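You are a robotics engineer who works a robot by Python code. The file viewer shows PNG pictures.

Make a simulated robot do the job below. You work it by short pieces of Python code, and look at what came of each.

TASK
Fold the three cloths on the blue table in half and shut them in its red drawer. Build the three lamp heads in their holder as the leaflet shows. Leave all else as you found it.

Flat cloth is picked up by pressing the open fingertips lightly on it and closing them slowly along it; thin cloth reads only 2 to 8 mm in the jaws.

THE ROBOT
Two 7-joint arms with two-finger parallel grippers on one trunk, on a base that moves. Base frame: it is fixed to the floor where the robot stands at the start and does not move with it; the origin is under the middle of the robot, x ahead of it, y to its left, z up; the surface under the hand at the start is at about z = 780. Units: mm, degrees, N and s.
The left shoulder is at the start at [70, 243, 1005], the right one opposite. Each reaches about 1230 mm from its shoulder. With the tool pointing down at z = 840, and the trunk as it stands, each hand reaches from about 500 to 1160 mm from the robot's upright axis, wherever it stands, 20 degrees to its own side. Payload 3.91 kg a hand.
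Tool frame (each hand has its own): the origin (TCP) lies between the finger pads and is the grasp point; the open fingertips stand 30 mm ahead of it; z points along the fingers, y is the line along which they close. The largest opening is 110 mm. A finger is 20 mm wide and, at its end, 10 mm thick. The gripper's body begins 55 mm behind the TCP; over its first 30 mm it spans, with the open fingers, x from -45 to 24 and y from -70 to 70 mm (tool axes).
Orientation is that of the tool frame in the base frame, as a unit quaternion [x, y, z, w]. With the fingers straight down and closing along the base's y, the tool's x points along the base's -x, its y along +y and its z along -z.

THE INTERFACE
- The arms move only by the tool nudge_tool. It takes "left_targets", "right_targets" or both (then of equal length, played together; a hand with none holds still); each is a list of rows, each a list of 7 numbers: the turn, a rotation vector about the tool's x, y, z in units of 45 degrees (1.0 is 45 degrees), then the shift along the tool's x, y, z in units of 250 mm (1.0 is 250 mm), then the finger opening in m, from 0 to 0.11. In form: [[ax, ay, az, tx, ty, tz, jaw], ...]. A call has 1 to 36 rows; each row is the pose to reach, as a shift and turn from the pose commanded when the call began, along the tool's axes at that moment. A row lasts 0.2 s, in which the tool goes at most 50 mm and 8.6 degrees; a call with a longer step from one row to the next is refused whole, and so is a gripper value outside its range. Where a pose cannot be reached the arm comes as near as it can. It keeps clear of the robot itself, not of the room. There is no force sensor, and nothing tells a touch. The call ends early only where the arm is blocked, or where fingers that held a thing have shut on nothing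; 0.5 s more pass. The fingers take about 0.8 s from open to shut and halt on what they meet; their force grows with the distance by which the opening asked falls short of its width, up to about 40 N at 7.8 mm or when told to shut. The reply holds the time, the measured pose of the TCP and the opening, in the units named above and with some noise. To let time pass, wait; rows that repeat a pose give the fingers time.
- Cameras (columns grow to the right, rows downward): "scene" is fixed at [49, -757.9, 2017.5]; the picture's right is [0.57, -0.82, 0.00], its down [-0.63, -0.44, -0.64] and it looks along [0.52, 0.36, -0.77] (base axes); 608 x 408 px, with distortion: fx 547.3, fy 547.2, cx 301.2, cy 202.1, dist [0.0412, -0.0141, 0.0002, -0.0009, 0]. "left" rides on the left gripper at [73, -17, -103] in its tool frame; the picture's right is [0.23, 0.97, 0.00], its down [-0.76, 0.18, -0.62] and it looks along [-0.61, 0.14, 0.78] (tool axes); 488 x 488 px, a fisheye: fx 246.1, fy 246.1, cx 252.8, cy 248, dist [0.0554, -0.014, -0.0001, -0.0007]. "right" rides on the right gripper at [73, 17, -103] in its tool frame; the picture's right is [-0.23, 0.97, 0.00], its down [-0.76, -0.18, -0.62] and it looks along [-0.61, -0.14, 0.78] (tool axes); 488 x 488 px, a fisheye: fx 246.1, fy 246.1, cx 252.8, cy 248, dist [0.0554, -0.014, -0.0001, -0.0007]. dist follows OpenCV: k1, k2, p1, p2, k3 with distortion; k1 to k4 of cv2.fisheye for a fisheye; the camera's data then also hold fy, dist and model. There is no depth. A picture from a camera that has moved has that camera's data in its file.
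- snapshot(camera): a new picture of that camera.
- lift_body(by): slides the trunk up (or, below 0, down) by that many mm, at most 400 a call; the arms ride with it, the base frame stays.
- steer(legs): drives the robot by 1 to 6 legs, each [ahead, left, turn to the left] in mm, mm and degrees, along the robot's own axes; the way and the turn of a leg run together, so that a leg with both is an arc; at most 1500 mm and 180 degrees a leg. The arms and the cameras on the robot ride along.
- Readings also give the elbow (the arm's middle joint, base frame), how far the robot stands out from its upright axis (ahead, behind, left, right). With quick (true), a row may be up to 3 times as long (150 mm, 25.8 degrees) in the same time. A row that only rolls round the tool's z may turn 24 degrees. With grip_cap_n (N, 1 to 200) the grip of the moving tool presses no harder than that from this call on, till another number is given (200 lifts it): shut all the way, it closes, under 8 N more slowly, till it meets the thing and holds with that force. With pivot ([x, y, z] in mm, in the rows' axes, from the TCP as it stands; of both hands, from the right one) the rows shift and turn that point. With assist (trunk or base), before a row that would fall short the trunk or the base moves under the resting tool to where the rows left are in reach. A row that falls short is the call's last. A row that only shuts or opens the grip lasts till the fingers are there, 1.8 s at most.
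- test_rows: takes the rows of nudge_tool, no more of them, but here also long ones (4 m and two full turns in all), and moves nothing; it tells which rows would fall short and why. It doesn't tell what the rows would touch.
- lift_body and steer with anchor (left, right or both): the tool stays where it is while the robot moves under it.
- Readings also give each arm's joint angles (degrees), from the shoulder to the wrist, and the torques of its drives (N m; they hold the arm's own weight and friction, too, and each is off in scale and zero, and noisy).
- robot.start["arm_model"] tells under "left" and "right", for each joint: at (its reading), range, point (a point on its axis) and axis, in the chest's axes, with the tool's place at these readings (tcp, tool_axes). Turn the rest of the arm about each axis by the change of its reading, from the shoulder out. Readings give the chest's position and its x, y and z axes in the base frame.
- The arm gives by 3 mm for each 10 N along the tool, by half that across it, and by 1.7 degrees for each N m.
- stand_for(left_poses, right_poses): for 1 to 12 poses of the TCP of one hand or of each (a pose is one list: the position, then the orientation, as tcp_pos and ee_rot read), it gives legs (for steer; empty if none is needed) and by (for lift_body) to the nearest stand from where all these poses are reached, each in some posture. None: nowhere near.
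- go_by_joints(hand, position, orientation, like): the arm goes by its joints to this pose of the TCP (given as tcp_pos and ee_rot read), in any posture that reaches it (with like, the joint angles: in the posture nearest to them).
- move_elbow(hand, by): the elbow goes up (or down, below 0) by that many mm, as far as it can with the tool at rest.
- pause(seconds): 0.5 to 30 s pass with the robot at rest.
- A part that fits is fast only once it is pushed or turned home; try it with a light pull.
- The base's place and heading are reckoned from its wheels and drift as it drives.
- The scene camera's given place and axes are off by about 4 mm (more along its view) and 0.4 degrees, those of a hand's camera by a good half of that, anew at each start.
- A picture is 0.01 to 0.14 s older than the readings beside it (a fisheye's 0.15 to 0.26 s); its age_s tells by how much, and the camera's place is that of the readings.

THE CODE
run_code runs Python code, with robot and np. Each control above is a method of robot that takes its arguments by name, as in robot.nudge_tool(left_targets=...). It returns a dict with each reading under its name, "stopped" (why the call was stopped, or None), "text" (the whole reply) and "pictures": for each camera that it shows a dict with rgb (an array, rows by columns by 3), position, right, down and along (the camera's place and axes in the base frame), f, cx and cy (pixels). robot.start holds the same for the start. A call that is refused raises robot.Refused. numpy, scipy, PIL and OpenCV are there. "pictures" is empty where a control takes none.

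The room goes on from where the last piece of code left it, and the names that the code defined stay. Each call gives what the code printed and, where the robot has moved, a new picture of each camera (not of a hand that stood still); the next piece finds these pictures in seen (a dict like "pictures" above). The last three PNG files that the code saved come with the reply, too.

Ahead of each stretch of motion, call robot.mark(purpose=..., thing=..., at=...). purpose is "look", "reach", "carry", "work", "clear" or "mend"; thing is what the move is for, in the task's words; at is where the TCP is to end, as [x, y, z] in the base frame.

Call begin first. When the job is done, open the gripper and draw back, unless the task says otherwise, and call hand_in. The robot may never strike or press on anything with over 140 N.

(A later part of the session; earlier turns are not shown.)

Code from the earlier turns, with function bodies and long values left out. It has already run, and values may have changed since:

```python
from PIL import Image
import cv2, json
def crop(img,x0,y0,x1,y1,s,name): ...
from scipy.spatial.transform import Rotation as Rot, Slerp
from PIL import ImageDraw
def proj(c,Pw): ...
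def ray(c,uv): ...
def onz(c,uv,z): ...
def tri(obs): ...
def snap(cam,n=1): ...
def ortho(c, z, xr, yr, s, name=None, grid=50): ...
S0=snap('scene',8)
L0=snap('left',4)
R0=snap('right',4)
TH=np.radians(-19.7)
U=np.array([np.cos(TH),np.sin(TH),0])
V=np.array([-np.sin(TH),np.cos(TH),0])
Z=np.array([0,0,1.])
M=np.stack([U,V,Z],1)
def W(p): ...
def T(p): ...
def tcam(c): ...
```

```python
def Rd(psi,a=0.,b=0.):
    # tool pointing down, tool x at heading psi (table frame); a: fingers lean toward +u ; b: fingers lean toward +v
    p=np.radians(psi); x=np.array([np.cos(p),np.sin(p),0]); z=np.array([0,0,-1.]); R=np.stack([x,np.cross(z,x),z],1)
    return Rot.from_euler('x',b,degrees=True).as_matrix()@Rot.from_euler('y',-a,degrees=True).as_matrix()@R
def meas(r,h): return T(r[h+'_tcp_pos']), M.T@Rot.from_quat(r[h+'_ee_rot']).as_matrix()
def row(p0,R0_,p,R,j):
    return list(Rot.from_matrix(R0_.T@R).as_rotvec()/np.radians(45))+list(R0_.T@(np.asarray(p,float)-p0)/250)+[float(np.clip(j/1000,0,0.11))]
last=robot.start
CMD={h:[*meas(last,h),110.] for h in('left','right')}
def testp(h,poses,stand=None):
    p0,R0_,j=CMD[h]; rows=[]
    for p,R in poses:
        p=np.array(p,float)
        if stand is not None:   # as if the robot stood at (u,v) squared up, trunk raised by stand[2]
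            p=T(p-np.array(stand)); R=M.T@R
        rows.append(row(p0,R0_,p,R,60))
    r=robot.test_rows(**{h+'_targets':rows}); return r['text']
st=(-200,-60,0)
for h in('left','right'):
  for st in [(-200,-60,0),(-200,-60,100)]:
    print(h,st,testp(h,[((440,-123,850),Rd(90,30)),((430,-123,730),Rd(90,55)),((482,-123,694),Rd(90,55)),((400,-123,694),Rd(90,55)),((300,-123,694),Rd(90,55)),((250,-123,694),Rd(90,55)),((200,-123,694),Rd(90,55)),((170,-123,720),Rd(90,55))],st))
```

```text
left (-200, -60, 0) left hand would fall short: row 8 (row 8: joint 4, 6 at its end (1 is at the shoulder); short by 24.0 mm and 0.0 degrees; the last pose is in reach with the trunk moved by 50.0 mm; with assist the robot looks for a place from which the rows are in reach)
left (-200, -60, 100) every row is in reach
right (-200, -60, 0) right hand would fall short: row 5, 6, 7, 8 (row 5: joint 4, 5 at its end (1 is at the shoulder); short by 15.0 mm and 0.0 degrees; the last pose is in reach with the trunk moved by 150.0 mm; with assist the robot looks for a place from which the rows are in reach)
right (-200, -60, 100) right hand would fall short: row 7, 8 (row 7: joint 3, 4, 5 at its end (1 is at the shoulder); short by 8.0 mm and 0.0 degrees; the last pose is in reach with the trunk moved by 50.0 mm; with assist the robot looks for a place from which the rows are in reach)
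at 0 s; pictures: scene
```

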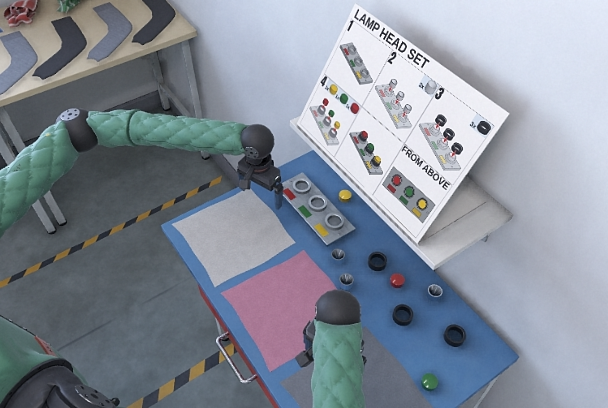

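```python
for st in [(-200,-80,0),(-200,-80,100)]:
  for h,dv in(('left',100),('right',-100)):
    ps=[]
    for vc in(-125,-403,152):
        ps+=[((675,vc+dv,900),Rd(90)),((675,vc+dv,810),Rd(90)),((675,vc+dv,960),Rd(90)),((480,-123+dv,930),Rd(90)),((350,-123+dv,680),Rd(90)),((350,-123+dv,900),Rd(90))]
    for k in range(3):
        print(h,st,k,testp(h,ps[k*6:k*6+6],st))
```

```text
left (-200, -80, 0) 0 every row is in reach
left (-200, -80, 0) 1 every row is in reach
left (-200, -80, 0) 2 every row is in reach
right (-200, -80, 0) 0 right hand would fall short: row 1, 2, 3, 4, 5 (row 1: the arm would meet the other arm; short by 127.0 mm and 21.0 degrees; another posture of the arm reaches the last pose; with assist the robot looks for a place from which the rows are in reach)
right (-200, -80, 0) 1 every row is in reach
right (-200, -80, 0) 2 right hand would fall short: row 1, 2, 3, 4 (row 1: the arm would meet the other arm; short by 317.0 mm and 37.0 degrees; another posture of the arm reaches the last pose; with assist the robot looks for a place from which the rows are in reach)
left (-200, -80, 100) 0 every row is in reach
left (-200, -80, 100) 1 every row is in reach
left (-200, -80, 100) 2 every row is in reach
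right (-200, -80, 100) 0 right hand would fall short: row 1, 2, 3, 4, 5, 6 (row 1: the arm would meet the other arm; short by 71.0 mm and 12.0 degrees; another posture of the arm reaches the last pose; with assist the robot looks for a place from which the rows are in reach)
right (-200, -80, 100) 1 right hand would fall short: row 4, 5, 6 (row 4: the arm would meet the other arm; short by 34.0 mm and 0.0 degrees; another posture of the arm reaches the last pose; with assist the robot looks for a place from which the rows are in reach)
right (-200, -80, 100) 2 right hand would fall short: row 1, 2, 3, 4, 5, 6 (row 1: the arm would meet the other arm; short by 342.0 mm and 40.0 degrees; another posture of the arm reaches the last pose; with assist the robot looks for a place from which the rows are in reach)
at 0 s; pictures: scene
```

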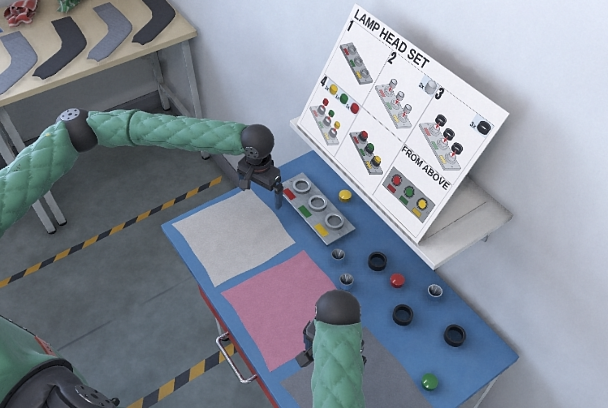

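```python
def test2(pl,pr,stand=None):
    out={}
    for h,poses in(('left',pl),('right',pr)):
        p0,R0_,j=CMD[h]; rows=[]
        for p,R in poses:
            p=np.array(p,float)
            if stand is not None: p=T(p-np.array(stand)); R=M.T@R
            rows.append(row(p0,R0_,p,R,60))
        out[h+'_targets']=rows
    return robot.test_rows(**out)['text']
for st in [(-200,-80,0),(-200,-80,100)]:
  for dv in (100,90):
    for vc in(-125,-403,152):
        f=lambda dv:[((675,vc+dv,900),Rd(90)),((675,vc+dv,810),Rd(90)),((675,vc+dv,960),Rd(90)),((480,-123+dv,930),Rd(90)),((350,-123+dv,680),Rd(90)),((350,-123+dv,900),Rd(90))]
        print(st,dv,vc,test2(f(dv),f(-dv),st))
```

```text
(-200, -80, 0) 100 -125 every row is in reach
(-200, -80, 0) 100 -403 every row is in reach
(-200, -80, 0) 100 152 every row is in reach
(-200, -80, 0) 90 -125 every row is in reach
(-200, -80, 0) 90 -403 every row is in reach
(-200, -80, 0) 90 152 every row is in reach
(-200, -80, 100) 100 -125 every row is in reach
(-200, -80, 100) 100 -403 every row is in reach
(-200, -80, 100) 100 152 every row is in reach
(-200, -80, 100) 90 -125 every row is in reach
(-200, -80, 100) 90 -403 every row is in reach
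(-200, -80, 100) 90 152 every row is in reach
at 0 s; pictures: scene
```

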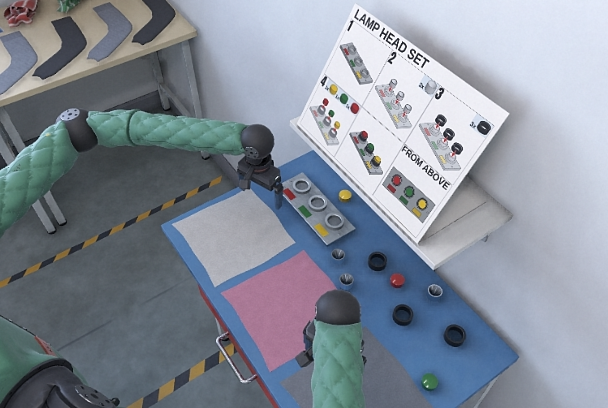

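```python
TH=np.radians(-20.1)
U=np.array([np.cos(TH),np.sin(TH),0]); V=np.array([-np.sin(TH),np.cos(TH),0]); M=np.stack([U,V,Z],1)
def show(r):
    print('stopped:',r['stopped'],'clock',r['clock'],'base',r['robot x, y, heading'],'chest z',r['chest position'][2])
    for h in('left','right'):
        p,R=meas(r,h); e=np.degrees(np.linalg.norm(Rot.from_matrix(CMD[h][1].T@R).as_rotvec()))
        print(h,p.round(1),'err',(p-CMD[h][0]).round(1),'rot',round(e,2),'jaw',r[h+'_gripper_width'],'q',r[h+'_joint angles'],'elb',T(r[h+'_elbow']).round(),'tq',r[h+'_joint torques'])
def sync(r,hs=('left','right')):
    for h in hs: CMD[h][0],CMD[h][1]=meas(r,h)
robot.mark(purpose='reach',thing='red drawer',at=list(W((604,-172,940))))
r=robot.lift_body(by=80)
r=robot.steer(legs=[[-212,-45,-20.0]])
last=r; sync(r); show(r)
```

```text
stopped: None clock 3.8 base [-212.6, -9.5, -19.8] chest z 1083.6
left [ 609.8 -173.5  938.8] err [0. 0. 0.] rot 0.0 jaw 109.8 q [88.8, 16.7, -82.8, 87.7, 88.3, -96.6, 70.8] elb [ 401.  286. 1078.] tq [55.58, -1.29, 18.34, 1.64, 0.17, -0.23, 0.21]
right [ 299.4 -612.5  988.5] err [0. 0. 0.] rot 0.0 jaw 109.8 q [23.1, 107.5, -20.0, 129.3, -75.2, 82.8, -148.1] elb [-149. -842. 1236.] tq [13.82, 34.31, 16.55, -3.03, 0.05, -0.2, -0.19]
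at 4 s; pictures: scene, right, left
```

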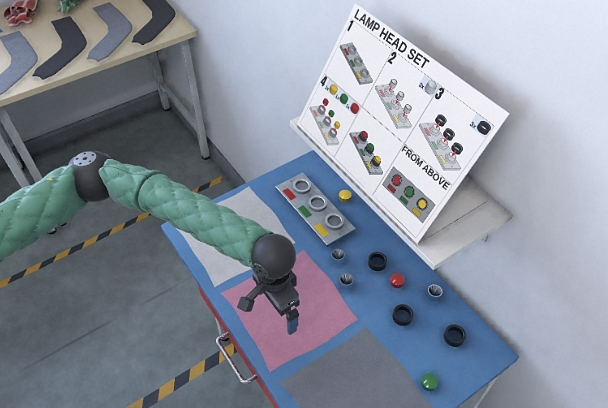

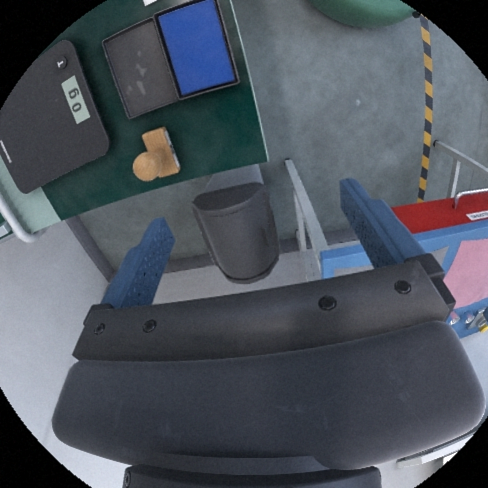

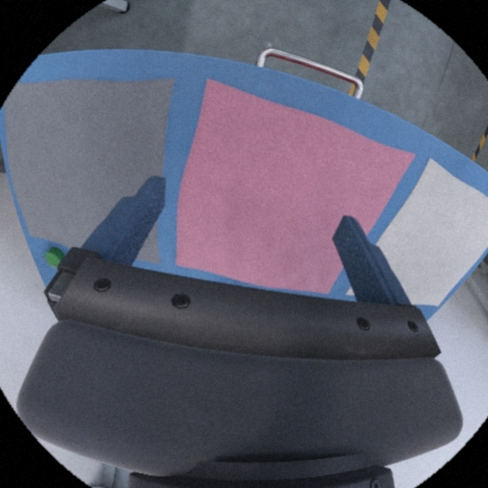

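```python
S1=snap('scene',8); L1=snap('left',6); R1=snap('right',6)
crop(R1['rgb'],368,130,488,350,6,'a.png')
ortho(tcam(L1),780,(400,900),(-600,350),1.3,'b.png')
ortho(tcam(S1),780,(400,1100),(-600,350),1.3,'c.png')
for z in(750,800,850,900): print(z,T(onz(R1,np.array([268.,163]),z)))
```

```text
750 [ 346.07001506 -599.53354518  750.        ]
800 [ 328.82627141 -598.97425684  800.        ]
850 [ 311.58252776 -598.41496849  850.        ]
900 [ 294.33878411 -597.85568015  900.        ]
at 4 s; pictures: a.png, b.png, c.png
```

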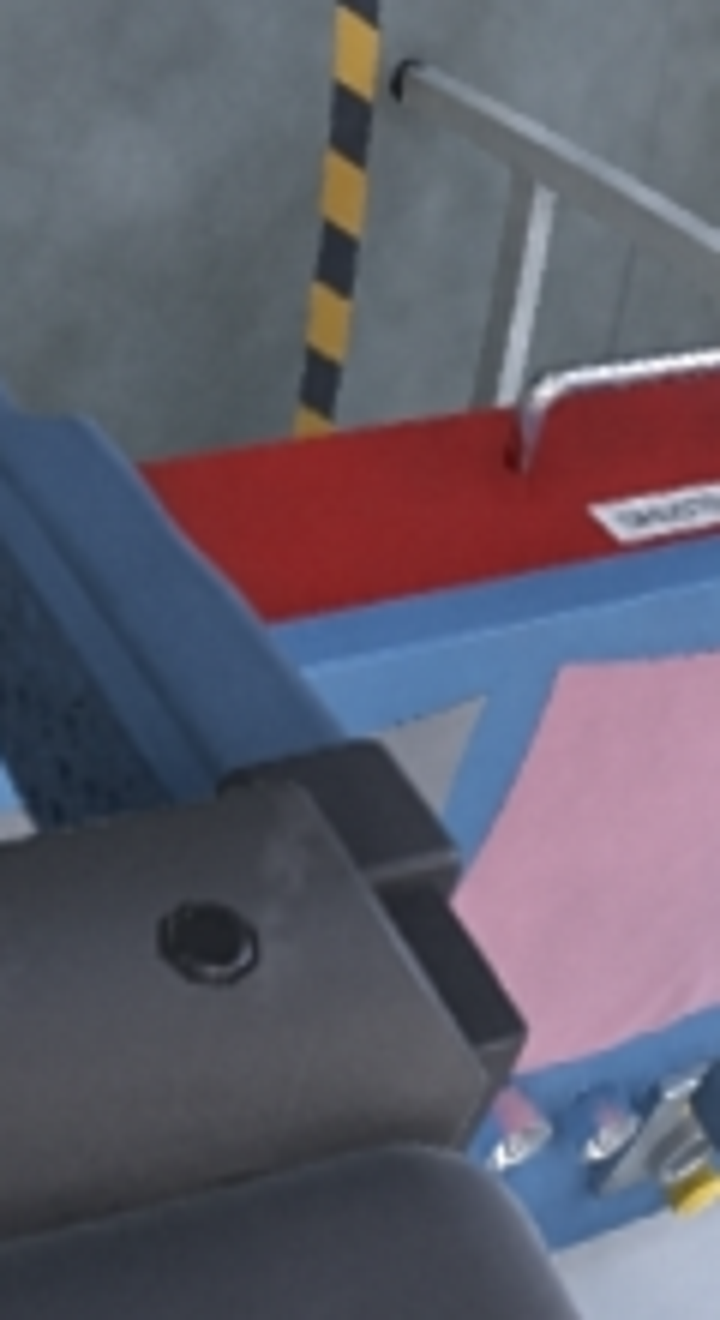

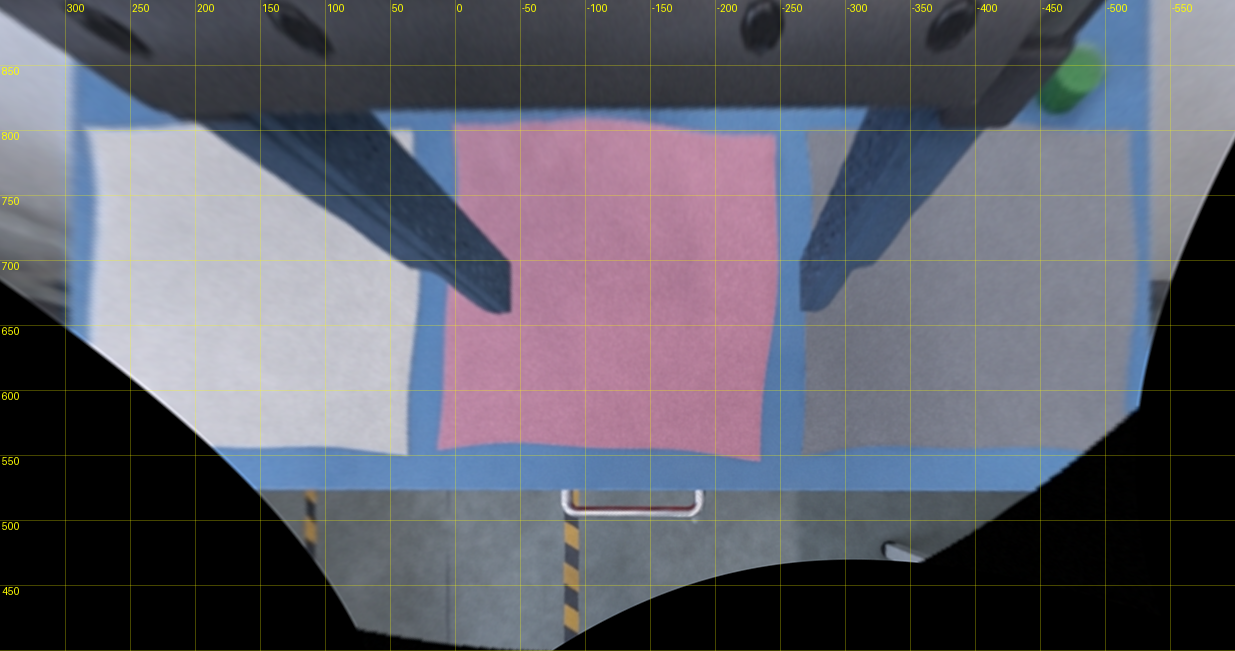

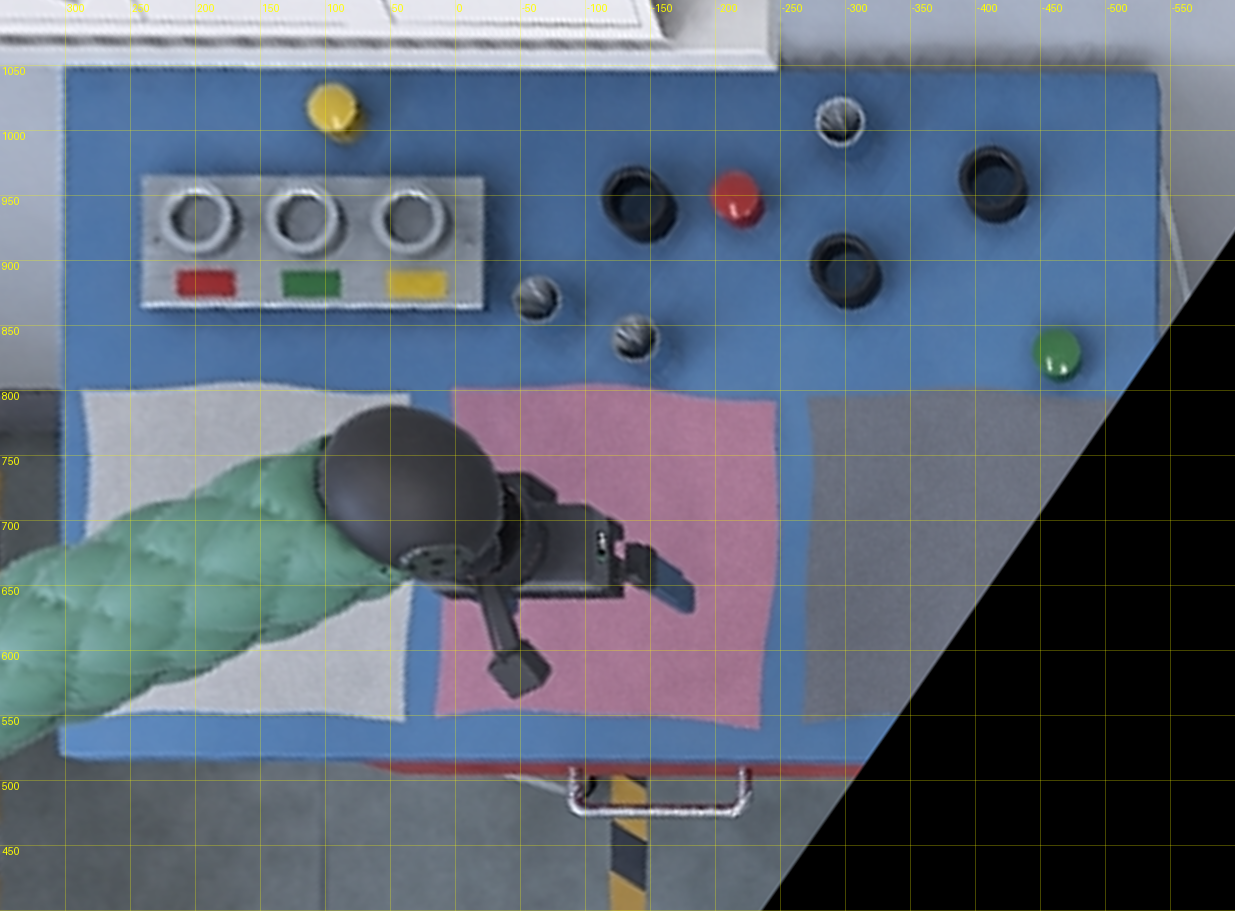

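```python
def lerp(a,b,t):
    dv=Rot.from_matrix(a[1].T@b[1]).as_rotvec()
    return (a[0]+(b[0]-a[0])*t, a[1]@Rot.from_rotvec(dv*t).as_matrix(), a[2]+(b[2]-a[2])*t)
def plan(paths,v=42,w=7.8,blend=0.4,acc=0.4):
    # paths: {hand:[(p,R,jaw),...]}; v (mm per row) and blend: number or one per waypoint
    hs=list(paths); n=len(paths[hs[0]])
    vs=list(v) if np.ndim(v) else [v]*n; bl=list(blend) if np.ndim(blend) else [blend]*n
    dense={}; 
    for h in hs:
        wp=[tuple(CMD[h])]
        for q in paths[h]:
            q=list(q)+[None]*(3-len(q))
            wp.append((wp[-1][0] if q[0] is None else np.array(q[0],float), wp[-1][1] if q[1] is None else q[1], wp[-1][2] if q[2] is None else float(q[2])))
        pts=[wp[0]]; sp=[vs[0]]; N=25
        for i in range(n):
            f0=0 if i==0 else bl[i-1]; f1=0 if i==n-1 else bl[i]
            for t in np.linspace(f0,1-f1,N+1)[1:]: pts.append(lerp(wp[i],wp[i+1],t)); sp.append(vs[i])
            if i<n-1 and f1>0:
                A=lerp(wp[i],wp[i+1],1-f1); B=wp[i+1]; C=lerp(wp[i+1],wp[i+2],f1)
                for t in np.linspace(0,1,N+1)[1:]: pts.append(lerp(lerp(A,B,t),lerp(B,C,t),t)); sp.append(vs[i]+(vs[i+1]-vs[i])*t)
        dense[h]=pts
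    m=len(sp); cost=np.zeros(m)
    for h in hs:
        d=dense[h]
        for k in range(1,m):
            ang=np.degrees(np.arccos(np.clip((np.trace(d[k-1][1].T@d[k][1])-1)/2,-1,1)))
            cost[k]=max(cost[k],np.linalg.norm(d[k][0]-d[k-1][0])/sp[k],ang/w,abs(d[k][2]-d[k-1][2])/28,1e-6)
    s=np.cumsum(cost); S=s[-1]
    ta=min(1/acc,np.sqrt(S/acc)); vm=acc*ta; Tt=S/vm+ta; nr=max(1,int(np.ceil(Tt)))
    out={h:[] for h in hs}
    for t in np.arange(1,nr+1)*Tt/nr:
        x=0.5*acc*t*t if t<ta else (S-0.5*acc*(Tt-t)**2 if t>Tt-ta else 0.5*acc*ta*ta+vm*(t-ta))
        k=int(np.clip(np.searchsorted(s,x),1,m-1)); f=np.clip((x-s[k-1])/(s[k]-s[k-1]),0,1)
        for h in hs: out[h].append(lerp(dense[h][k-1],dense[h][k],f))
    return out
def cat(a,b): return {h:a[h]+b[h] for h in a}
LOG=[]
def play(tr,dry=False,quiet=False,**kw):
    global last
    hs=list(tr); n=len(tr[hs[0]])
    for i0 in range(0,n,36):
        args={h+'_targets':[row(CMD[h][0],CMD[h][1],*q) for q in tr[h][i0:i0+36]] for h in hs}
        if dry:
            print('rows',n,robot.test_rows(**args)['text']); return
        r=robot.nudge_tool(**args,**kw); last=r
        for h in hs: CMD[h]=list(tr[h][min(n,i0+36)-1])
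        if r['stopped'] or 'short' in r['text']:
            print(r['text']); show(r); sync(r,hs); raise RuntimeError('stopped')
    if not quiet: print('rows',n); show(r)
    return r
def mark(pu,th,p): robot.mark(purpose=pu,thing=th,at=[float(x) for x in W(p)])
tr=plan({'left':[((470,-130,900),Rd(135,20),90),((425,-115,735),Rd(90,55),45)],
         'right':[((420,-530,985),Rd(135),80),((560,-440,960),Rd(90),50)]},blend=0.5)
play(tr,dry=True)
for q in tr['left']: print(q[0].round(), (q[0]+30*q[1][:,2]).round())
```

```text
rows 16 every row is in reach
[ 605. -172.  938.] [ 606. -172.  908.]
[ 592. -168.  934.] [ 593. -168.  904.]
[ 571. -162.  928.] [ 574. -161.  898.]
[ 549. -155.  922.] [ 554. -154.  892.]
[ 528. -148.  915.] [ 534. -147.  886.]
[ 508. -142.  906.] [ 516. -141.  877.]
[ 492. -137.  894.] [ 501. -135.  865.]
[ 477. -132.  879.] [ 489. -131.  851.]
[ 465. -128.  861.] [ 479. -127.  835.]
[ 456. -125.  842.] [ 472. -123.  816.]
[ 448. -123.  820.] [ 466. -121.  796.]
[ 442. -121.  797.] [ 462. -119.  775.]
[ 436. -119.  775.] [ 458. -117.  754.]
[ 430. -117.  753.] [ 453. -116.  734.]
[ 426. -115.  740.] [ 451. -115.  722.]
[ 425. -115.  735.] [ 450. -115.  718.]
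at 4 s; pictures: scene
```

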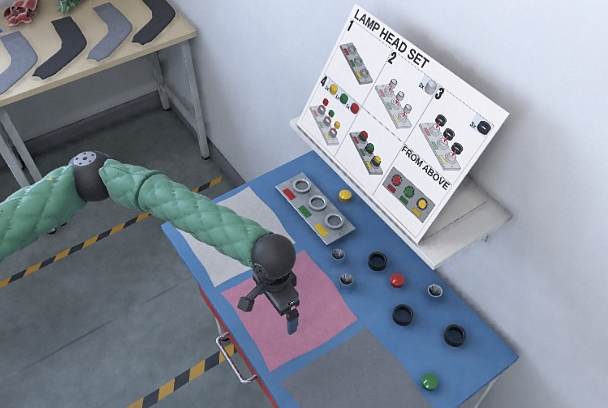

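```python
mark('reach','red drawer handle',(425,-115,735))
play(tr)
L2=snap('left',6); R2=snap('right',4); S2=snap('scene',4)
crop(L2['rgb'],0,0,488,330,3,'a.png')
```

```text
rows 16
stopped: None clock 8.4 base [-212.3, -9.6, -19.8] chest z 1083.5
left [ 423.9 -114.1  736.4] err [-1.1  0.9  1.4] rot 0.21 jaw 46.0 q [90.7, 19.7, -121.4, 127.3, 20.4, -92.0, 32.3] elb [ 393.  317. 1071.] tq [44.45, -0.31, 14.25, 4.89, -0.64, -0.67, 0.24]
right [ 558.  -439.6  961.7] err [-2.   0.4  1.7] rot 0.35 jaw 50.2 q [-41.2, 135.5, 30.3, 106.1, -61.9, 63.8, -52.7] elb [ 165. -687. 1363.] tq [40.51, 18.75, 15.48, -7.87, 0.36, -0.31, -0.23]
at 8 s; pictures: scene, right, left, a.png
```

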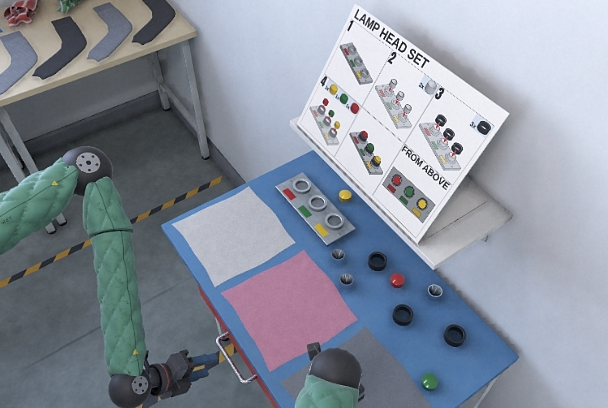

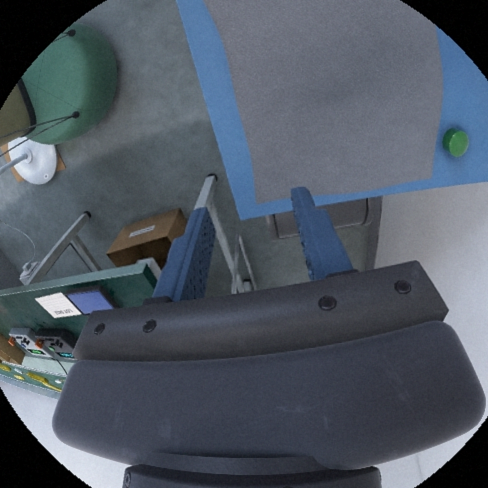

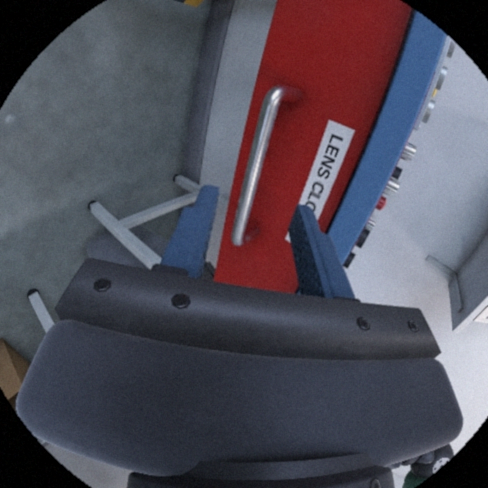

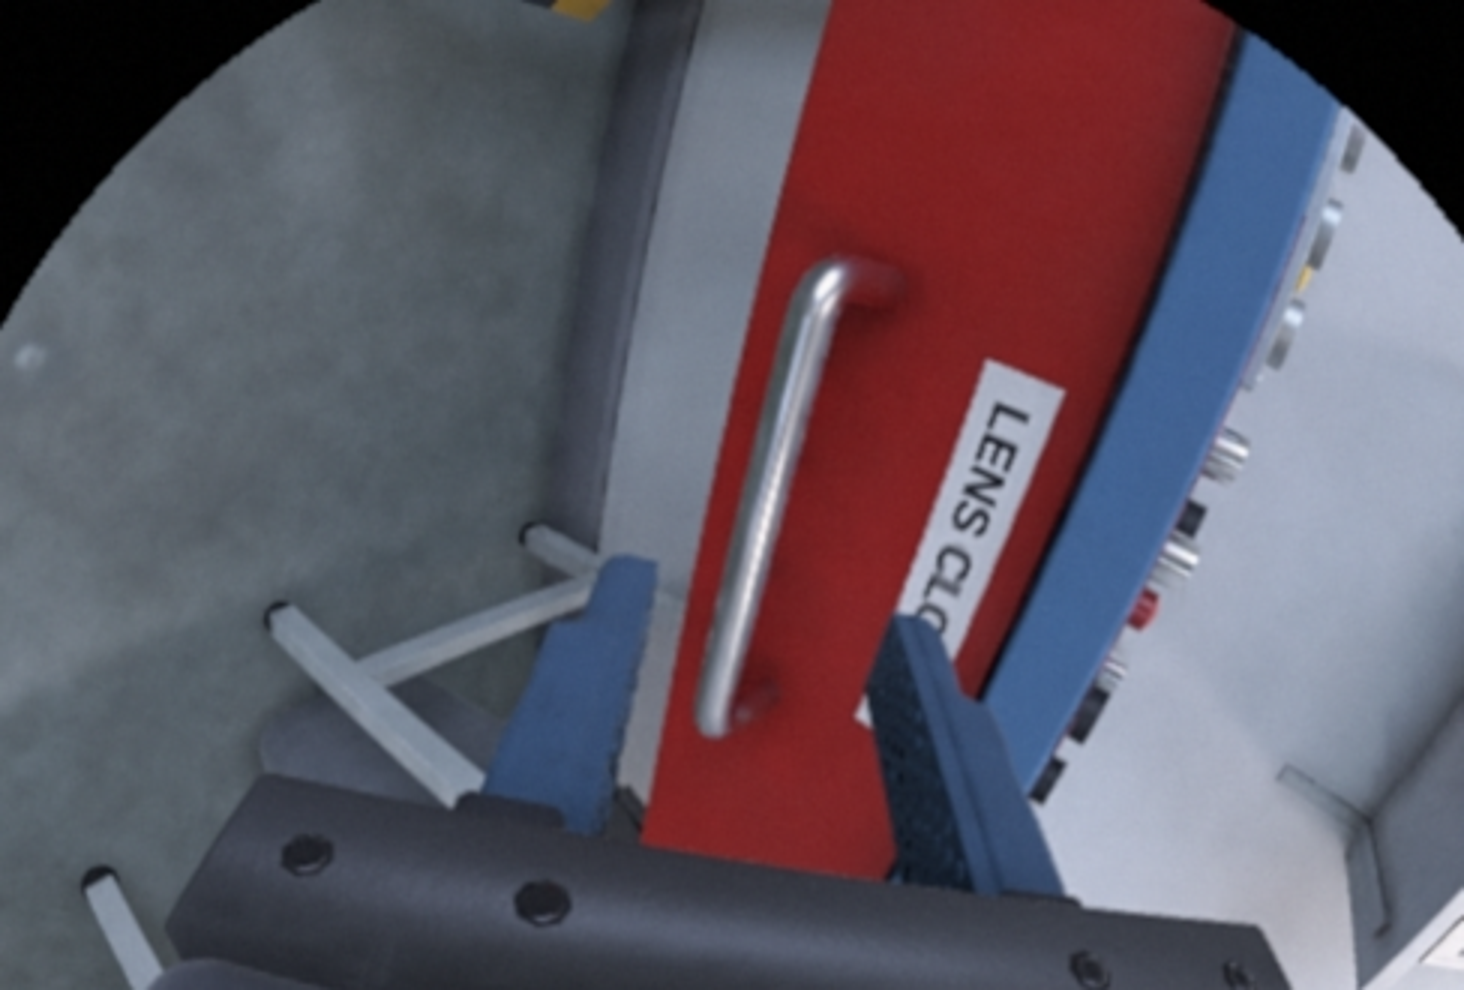

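```python
def cp(x,y,s,x0=0,y0=0): return np.array([(x+0.5)/s-0.5+x0,(y+0.5)/s-0.5+y0])
def line2(c1,p1,c2,p2):
    # a line along v seen in two views -> (u,z)
    a=tcam(c1);b=tcam(c2); d1=ray(a,p1)[[0,2]]; d2=ray(b,p2)[[0,2]]
    t=np.linalg.solve(np.stack([d1,-d2],1),b['position'][[0,2]]-a['position'][[0,2]])
    return a['position'][[0,2]]+t[0]*d1
def onu(c,p,u):
    a=tcam(c); d=ray(a,p); return a['position']+d*(u-a['position'][0])/d[0]
print(tcam(L1)['position'],tcam(L2)['position'])
pb=proj(tcam(L1),[506.8,-130,780])
for q in[(800,350),(768,490),(728,650)]: print('bar',line2(L1,pb,L2,cp(*q,3)))
pe=proj(tcam(L1),[523,-130,780])
for q in[(1300,215),(1220,420),(1100,665)]: print('edge',line2(L1,pe,L2,cp(*q,3)))
for u in(530,535,540):
    print(u,'post',onu(L2,cp(890,285,3),u).round(),onu(L2,cp(762,698,3),u).round(),'bottom',onu(L2,cp(740,350,3),u).round(),'top',onu(L2,cp(1140,330,3),u).round())
print(onu(L2,cp(1147,330,3),523))
```

```text
[ 537.23541859 -191.22025263 1041.1       ] [330.24253817 -41.11296615 781.2       ]
bar [495.65819748 684.42105702]
bar [495.77659957 685.43679428]
bar [495.76131198 685.30564647]
edge [523.02118742 780.42089262]
edge [523.04355565 780.83111042]
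edge [523.0561652  781.06236074]
530 post [530. -45. 687.] [ 530. -190.  684.] bottom [530. -77. 643.] top [530. -34. 754.]
535 post [535. -45. 684.] [ 535. -194.  682.] bottom [535. -78. 640.] top [535. -34. 754.]
540 post [540. -45. 682.] [ 540. -197.  679.] bottom [540. -79. 636.] top [540. -33. 753.]
[523.         -33.32307821 756.86541076]
at 8 s; pictures: none, as the robot has not moved
```

```python
mark('reach','red drawer handle',(486,-118,692))
tr=plan({'left':[((486.5,-118,691.5),None,34)]},v=25)
play(tr,quiet=True)
r=play({'left':[(CMD['left'][0],CMD['left'][1],0.)]})
mark('work','red drawer',(286,-118,692))
r=play(plan({'left':[((286,-118,691.5),None,0)]},v=22))
```

```text
rows 1
stopped: None clock 10.6 base [-212.3, -9.6, -19.8] chest z 1082.2
left [ 484.8 -117.1  692.1] err [-1.7  0.9  0.6] rot 0.2 jaw 11.8 q [89.1, 19.2, -123.1, 118.7, 18.3, -84.7, 31.1] elb [ 393.  313. 1055.] tq [48.23, -0.16, 16.0, 4.14, -1.05, -1.11, 0.24]
right [ 558.2 -439.7  961.4] err [-1.8  0.3  1.4] rot 0.39 jaw 50.2 q [-41.1, 135.5, 30.3, 106.1, -61.8, 63.9, -52.7] elb [ 164. -686. 1362.] tq [41.2, 18.05, 15.93, -7.41, 0.04, -0.25, 0.0]
rows 12
stopped: None clock 13.4 base [-212.3, -9.5, -19.8] chest z 1083.7
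left [ 290.4 -116.3  692.1] err [4.4 1.7 0.6] rot 0.74 jaw 11.8 q [82.1, 13.4, -125.7, 134.9, 14.4, -108.5, 40.5] elb [397. 261. 990.] tq [34.18, -7.77, 12.59, 15.83, -0.25, 1.46, 0.14]
right [ 558.3 -439.2  961.4] err [-1.7  0.8  1.4] rot 0.39 jaw 50.2 q [-41.1, 135.5, 30.3, 106.2, -61.9, 63.8, -52.7] elb [ 164. -686. 1364.] tq [40.49, 18.07, 16.24, -6.7, 0.07, -0.36, -0.08]
at 13 s; pictures: scene, left
```

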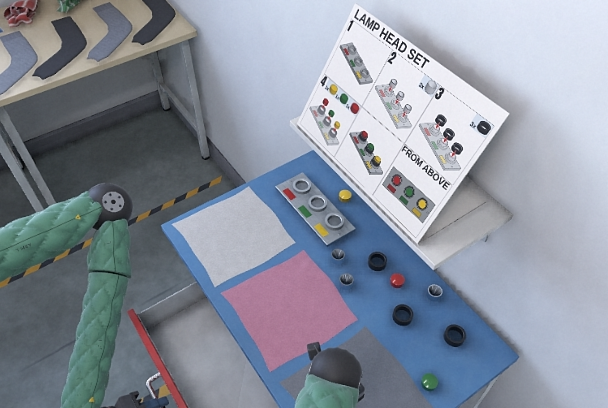

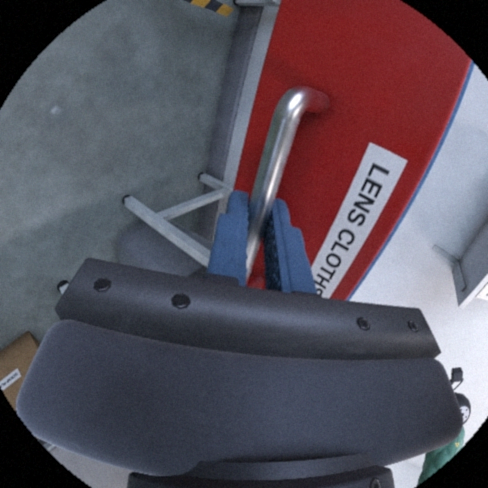

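```python
S3=snap('scene',6)
ortho(tcam(S3),750,(200,700),(-400,200),2,'a.png')
crop(S3['rgb'],100,250,300,408,6,'b.png')
```

```text
at 13 s; pictures: a.png, b.png
```

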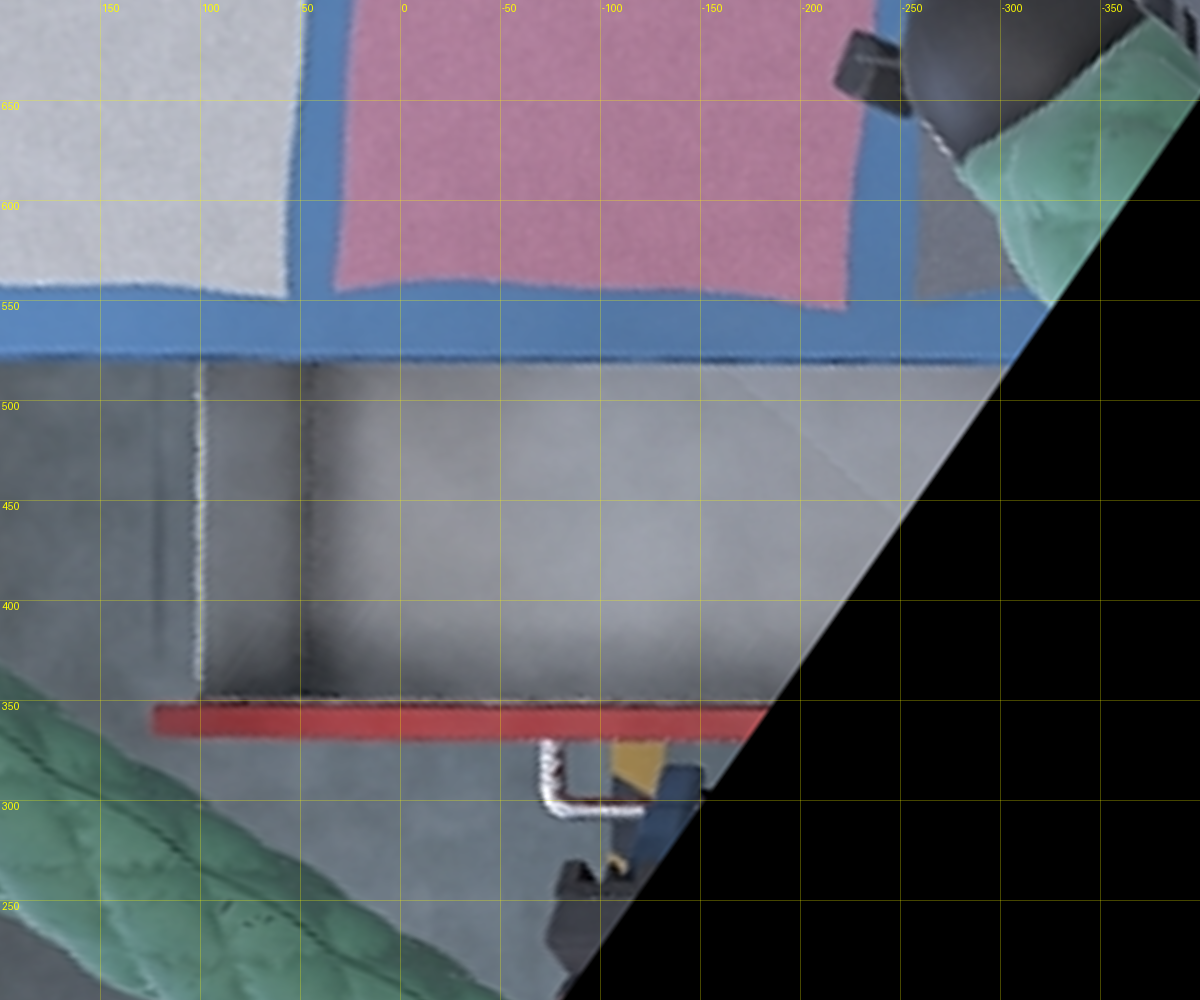

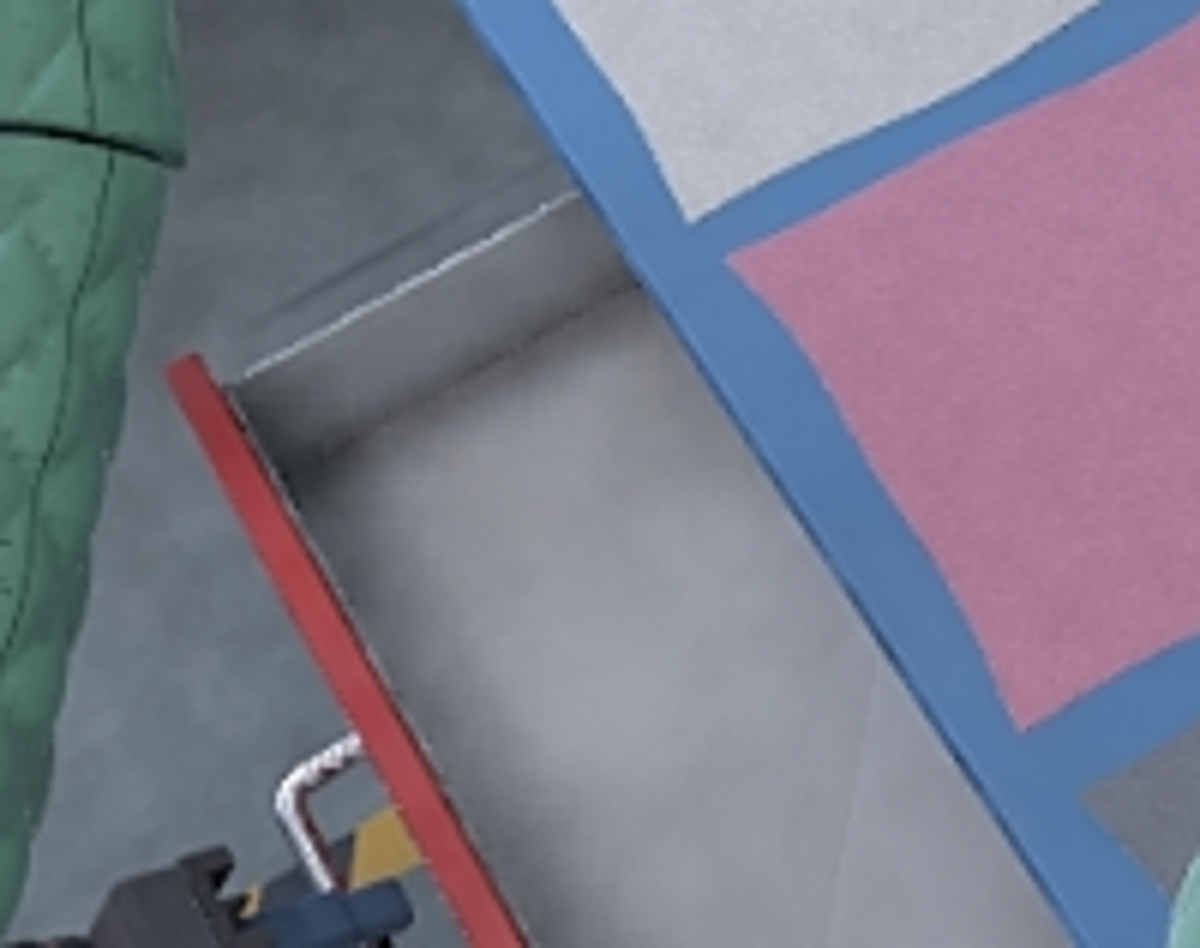

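```python
bar=np.array([495.7-270,-118,685]); R_=Rd(90,50)
tr=plan({'left':[(bar-R_[:,2]*11.3,R_,0)]},v=12)
play(tr,dry=True)
mark('work','red drawer',bar-R_[:,2]*11.3)
r=play(tr)
```

```text
rows 9 every row is in reach
rows 9
stopped: None clock 15.6 base [-212.3, -9.5, -19.8] chest z 1083.4
left [ 221.3 -116.   693.2] err [4.2 2.  0.9] rot 1.16 jaw 11.8 q [77.9, 11.0, -124.8, 139.5, 17.0, -114.5, 42.8] elb [393. 239. 951.] tq [30.17, -7.36, 10.3, 15.37, 0.45, 1.61, 0.15]
right [ 558.3 -439.6  961.3] err [-1.7  0.4  1.3] rot 0.39 jaw 50.2 q [-41.2, 135.5, 30.3, 106.1, -61.9, 63.8, -52.7] elb [ 165. -687. 1363.] tq [40.08, 18.29, 16.22, -7.36, 0.15, -0.27, 0.24]
at 16 s; pictures: scene, left
```

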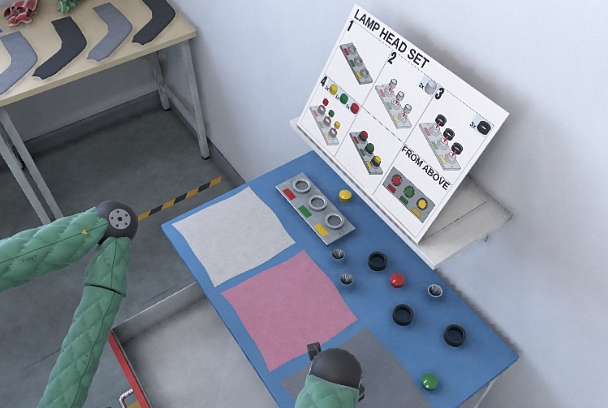

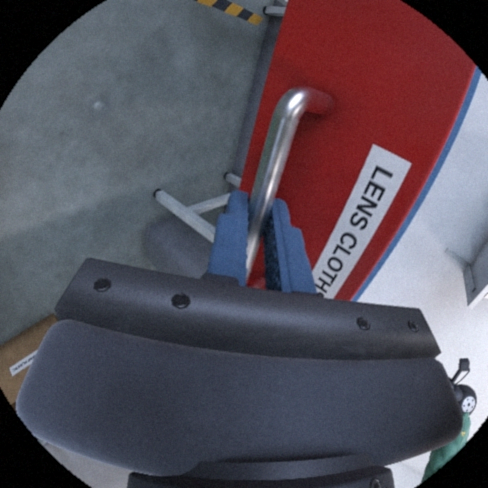

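```python
p=CMD['left'][0].copy(); R_=CMD['left'][1]
mark('clear','red drawer handle',p-R_[:,2]*35)
play({'left':[(p+[3,0,0],R_,36.)]*2},quiet=True)
mark('reach','pink cloth',(678,-22,835))
pl=np.array([678.6,-22,0]); pr=np.array([672,-218,0])
tr=plan({'left':[(p-R_[:,2]*38,Rd(90,48),36),((215,-110,830),Rd(90,25),45),((520,-30,900),Rd(88,0),55),(pl+[0,0,835],Rd(88),55)],
        'right':[(None,None,50),((565,-430,955),None,52),((640,-280,900),Rd(88),55),(pr+[0,0,835],Rd(88),55)]},v=[20,40,44,35],blend=[0.3,0.45,0.45,0])
play(tr,dry=True)
for q in tr['left'][:14]: print(q[0].round(), (q[0]+30*q[1][:,2]-(q[2]/2+10)*q[1][:,1]).round(),(q[0]+30*q[1][:,2]+(q[2]/2+10)*q[1][:,1]).round())
```

```text
rows 20 left hand would fall short: row 4, 5, 6, 7 (row 4: joint 4, 6 at its end (1 is at the shoulder); short by 6.0 mm and 1.0 degrees; another posture of the arm reaches the last pose; with assist the robot looks for a place from which the rows are in reach)
right hand would fall short: row 16, 17, 18, 19, 20 (row 16: joint 1, 2 at its end (1 is at the shoulder); short by 16.0 mm and 0.0 degrees; another posture of the arm reaches the last pose; with assist the robot looks for a place from which the rows are in reach)
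[ 217. -118.  694.] [ 222. -118.  654.] [ 258. -118.  697.]
[ 208. -118.  701.] [ 213. -118.  660.] [ 249. -118.  703.]
[ 195. -118.  713.] [ 198. -118.  672.] [ 236. -118.  714.]
[ 194. -116.  743.] [ 193. -116.  701.] [ 236. -116.  741.]
[ 203. -114.  780.] [ 195. -114.  738.] [ 245. -114.  773.]
[ 225. -108.  811.] [ 211. -108.  769.] [ 267. -108.  800.]
[258. -99. 831.] [240. -99. 791.] [300. -99. 817.]
[295. -89. 846.] [273. -89. 807.] [337. -89. 828.]
[334. -79. 857.] [309. -78. 819.] [375. -79. 837.]
[374. -68. 866.] [346. -68. 830.] [415. -69. 844.]
[414. -58. 875.] [383. -57. 840.] [453. -59. 851.]
[452. -49. 881.] [419. -48. 847.] [492. -50. 855.]
[490. -41. 884.] [455. -40. 852.] [529. -42. 857.]
[527. -34. 884.] [491. -33. 853.] [565. -35. 855.]
at 16 s; pictures: scene, left
```

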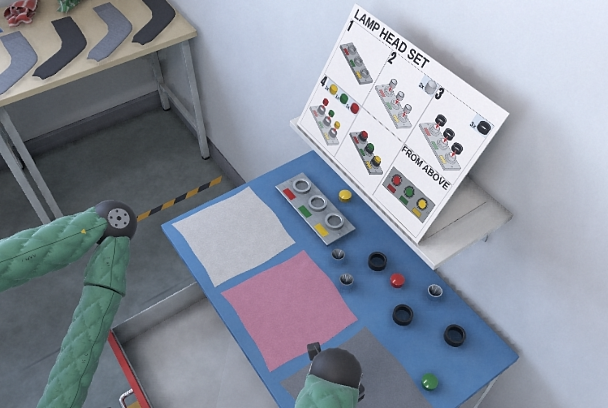

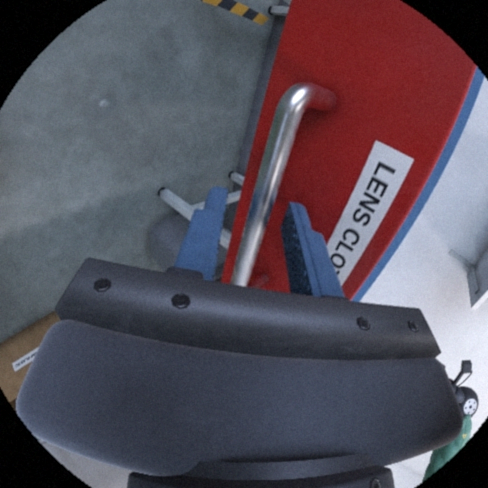

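```python
from scipy.optimize import least_squares
AM=robot.start['arm_model']
def fk(h,q,r=None):
    r=r or last; m=AM[h]; R=np.eye(3); t=np.zeros(3); pts=[]
    for i in range(7):
        p=np.array(m['point'][i]); a=np.array(m['axis'][i]); a/=np.linalg.norm(a)
        pts.append(R@p+t)
        Ri=Rot.from_rotvec(a*np.radians(q[i]-m['at'][i])).as_matrix()
        t=t+R@(p-Ri@p); R=R@Ri
    C=np.array(r['chest axes']).T; c=np.array(r['chest position'])
    return T(C@(R@np.array(m['tcp'])+t)+c), M.T@C@R@np.array(m['tool_axes']).T, T(np.array(pts)@C.T+c)
def ik(h,p,R,q0,ez=None,r=None):
    lo,hi=np.array(AM[h]['range']).T
    def f(q):
        a,b,pts=fk(h,q,r); e=list(a-p)+list(Rot.from_matrix(R.T@b).as_rotvec()*300)+list((q-np.array(q0))*0.003)
        if ez is not None: e.append((pts[3][2]-ez)*0.05)
        return e
    s=least_squares(f,np.clip(q0,lo+1,hi-1),bounds=(lo,hi)); a,b,pts=fk(h,s.x,r)
    return s.x.round(),round(float(np.linalg.norm(s.fun[:6])),1),pts[3].round()
for h in('left','right'): print(fk(h,last[h+'_joint angles'])[0],meas(last,h)[0])
for psi,q0 in((88,[90,30,-90,90,-90,90,-30]),(88,[90,30,-90,90,90,-90,150]),(268,[90,30,-90,90,90,-90,-20])):
    for p in[(672,-218,835),(672,-500,810),(672,60,810),(380,-218,690),(480,-218,930)]:
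        print(psi,p,ik('right',np.array(p),Rd(psi),q0,1080))
crop(R2['rgb'],0,0,280,420,4,'a.png')
```

```text
[ 214.09923135 -114.78277406  697.99290817] [ 219.27206998 -117.60803259  693.6       ]
[ 551.12357307 -435.3092887   969.67170385] [ 558.21226026 -439.42867737  961.4       ]
88 (672, -218, 835) (array([ 90.,  34., -96.,  87., -90.,  84., -35.]), 0.0, array([ 346., -594., 1080.]))
88 (672, -500, 810) (array([ 90.,  53., -99.,  85., -89.,  81., -56.]), 0.0, array([ 234., -729., 1080.]))
88 (672, 60, 810) (array([  90.,    9., -100.,   72.,  -87.,   81.,  -25.]), 0.0, array([ 418., -364., 1080.]))
88 (380, -218, 690) (array([  92.,   44., -118.,  124., -105.,   67.,   -4.]), 0.0, array([ 294., -669., 1080.]))
88 (480, -218, 930) (array([ 89.,  45., -84., 116., -89.,  94., -17.]), 0.0, array([ 286., -678., 1080.]))
88 (672, -218, 835) (array([ 90.,  34., -96.,  87.,  90., -84., 145.]), 0.0, array([ 346., -594., 1080.]))
88 (672, -500, 810) (array([ 90.,  53., -99.,  85.,  91., -81., 124.]), 0.0, array([ 234., -729., 1080.]))
88 (672, 60, 810) (array([  90.,    9., -100.,   72.,   93.,  -81.,  155.]), 0.0, array([ 418., -364., 1080.]))
88 (380, -218, 690) (array([  78.,   47., -102.,  124.,   72.,  -78.,  172.]), 1.3, array([ 264., -691.,  995.]))
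88 (480, -218, 930) (array([ 89.,  45., -84., 116.,  91., -95., 163.]), 0.0, array([ 286., -678., 1080.]))
268 (672, -218, 835) (array([ 90.,  34., -96.,  87.,  90., -84., -35.]), 0.0, array([ 346., -594., 1080.]))
268 (672, -500, 810) (array([ 90.,  53., -99.,  85.,  91., -81., -56.]), 0.0, array([ 234., -729., 1080.]))
268 (672, 60, 810) (array([  90.,    9., -100.,   72.,   93.,  -81.,  -25.]), 0.0, array([ 418., -364., 1080.]))
268 (380, -218, 690) (array([  92.,   44., -118.,  124.,   75.,  -67.,   -4.]), 0.0, array([ 294., -669., 1080.]))
268 (480, -218, 930) (array([ 89.,  45., -84., 116.,  91., -95., -17.]), 0.0, array([ 286., -678., 1080.]))
at 16 s; pictures: a.png
```

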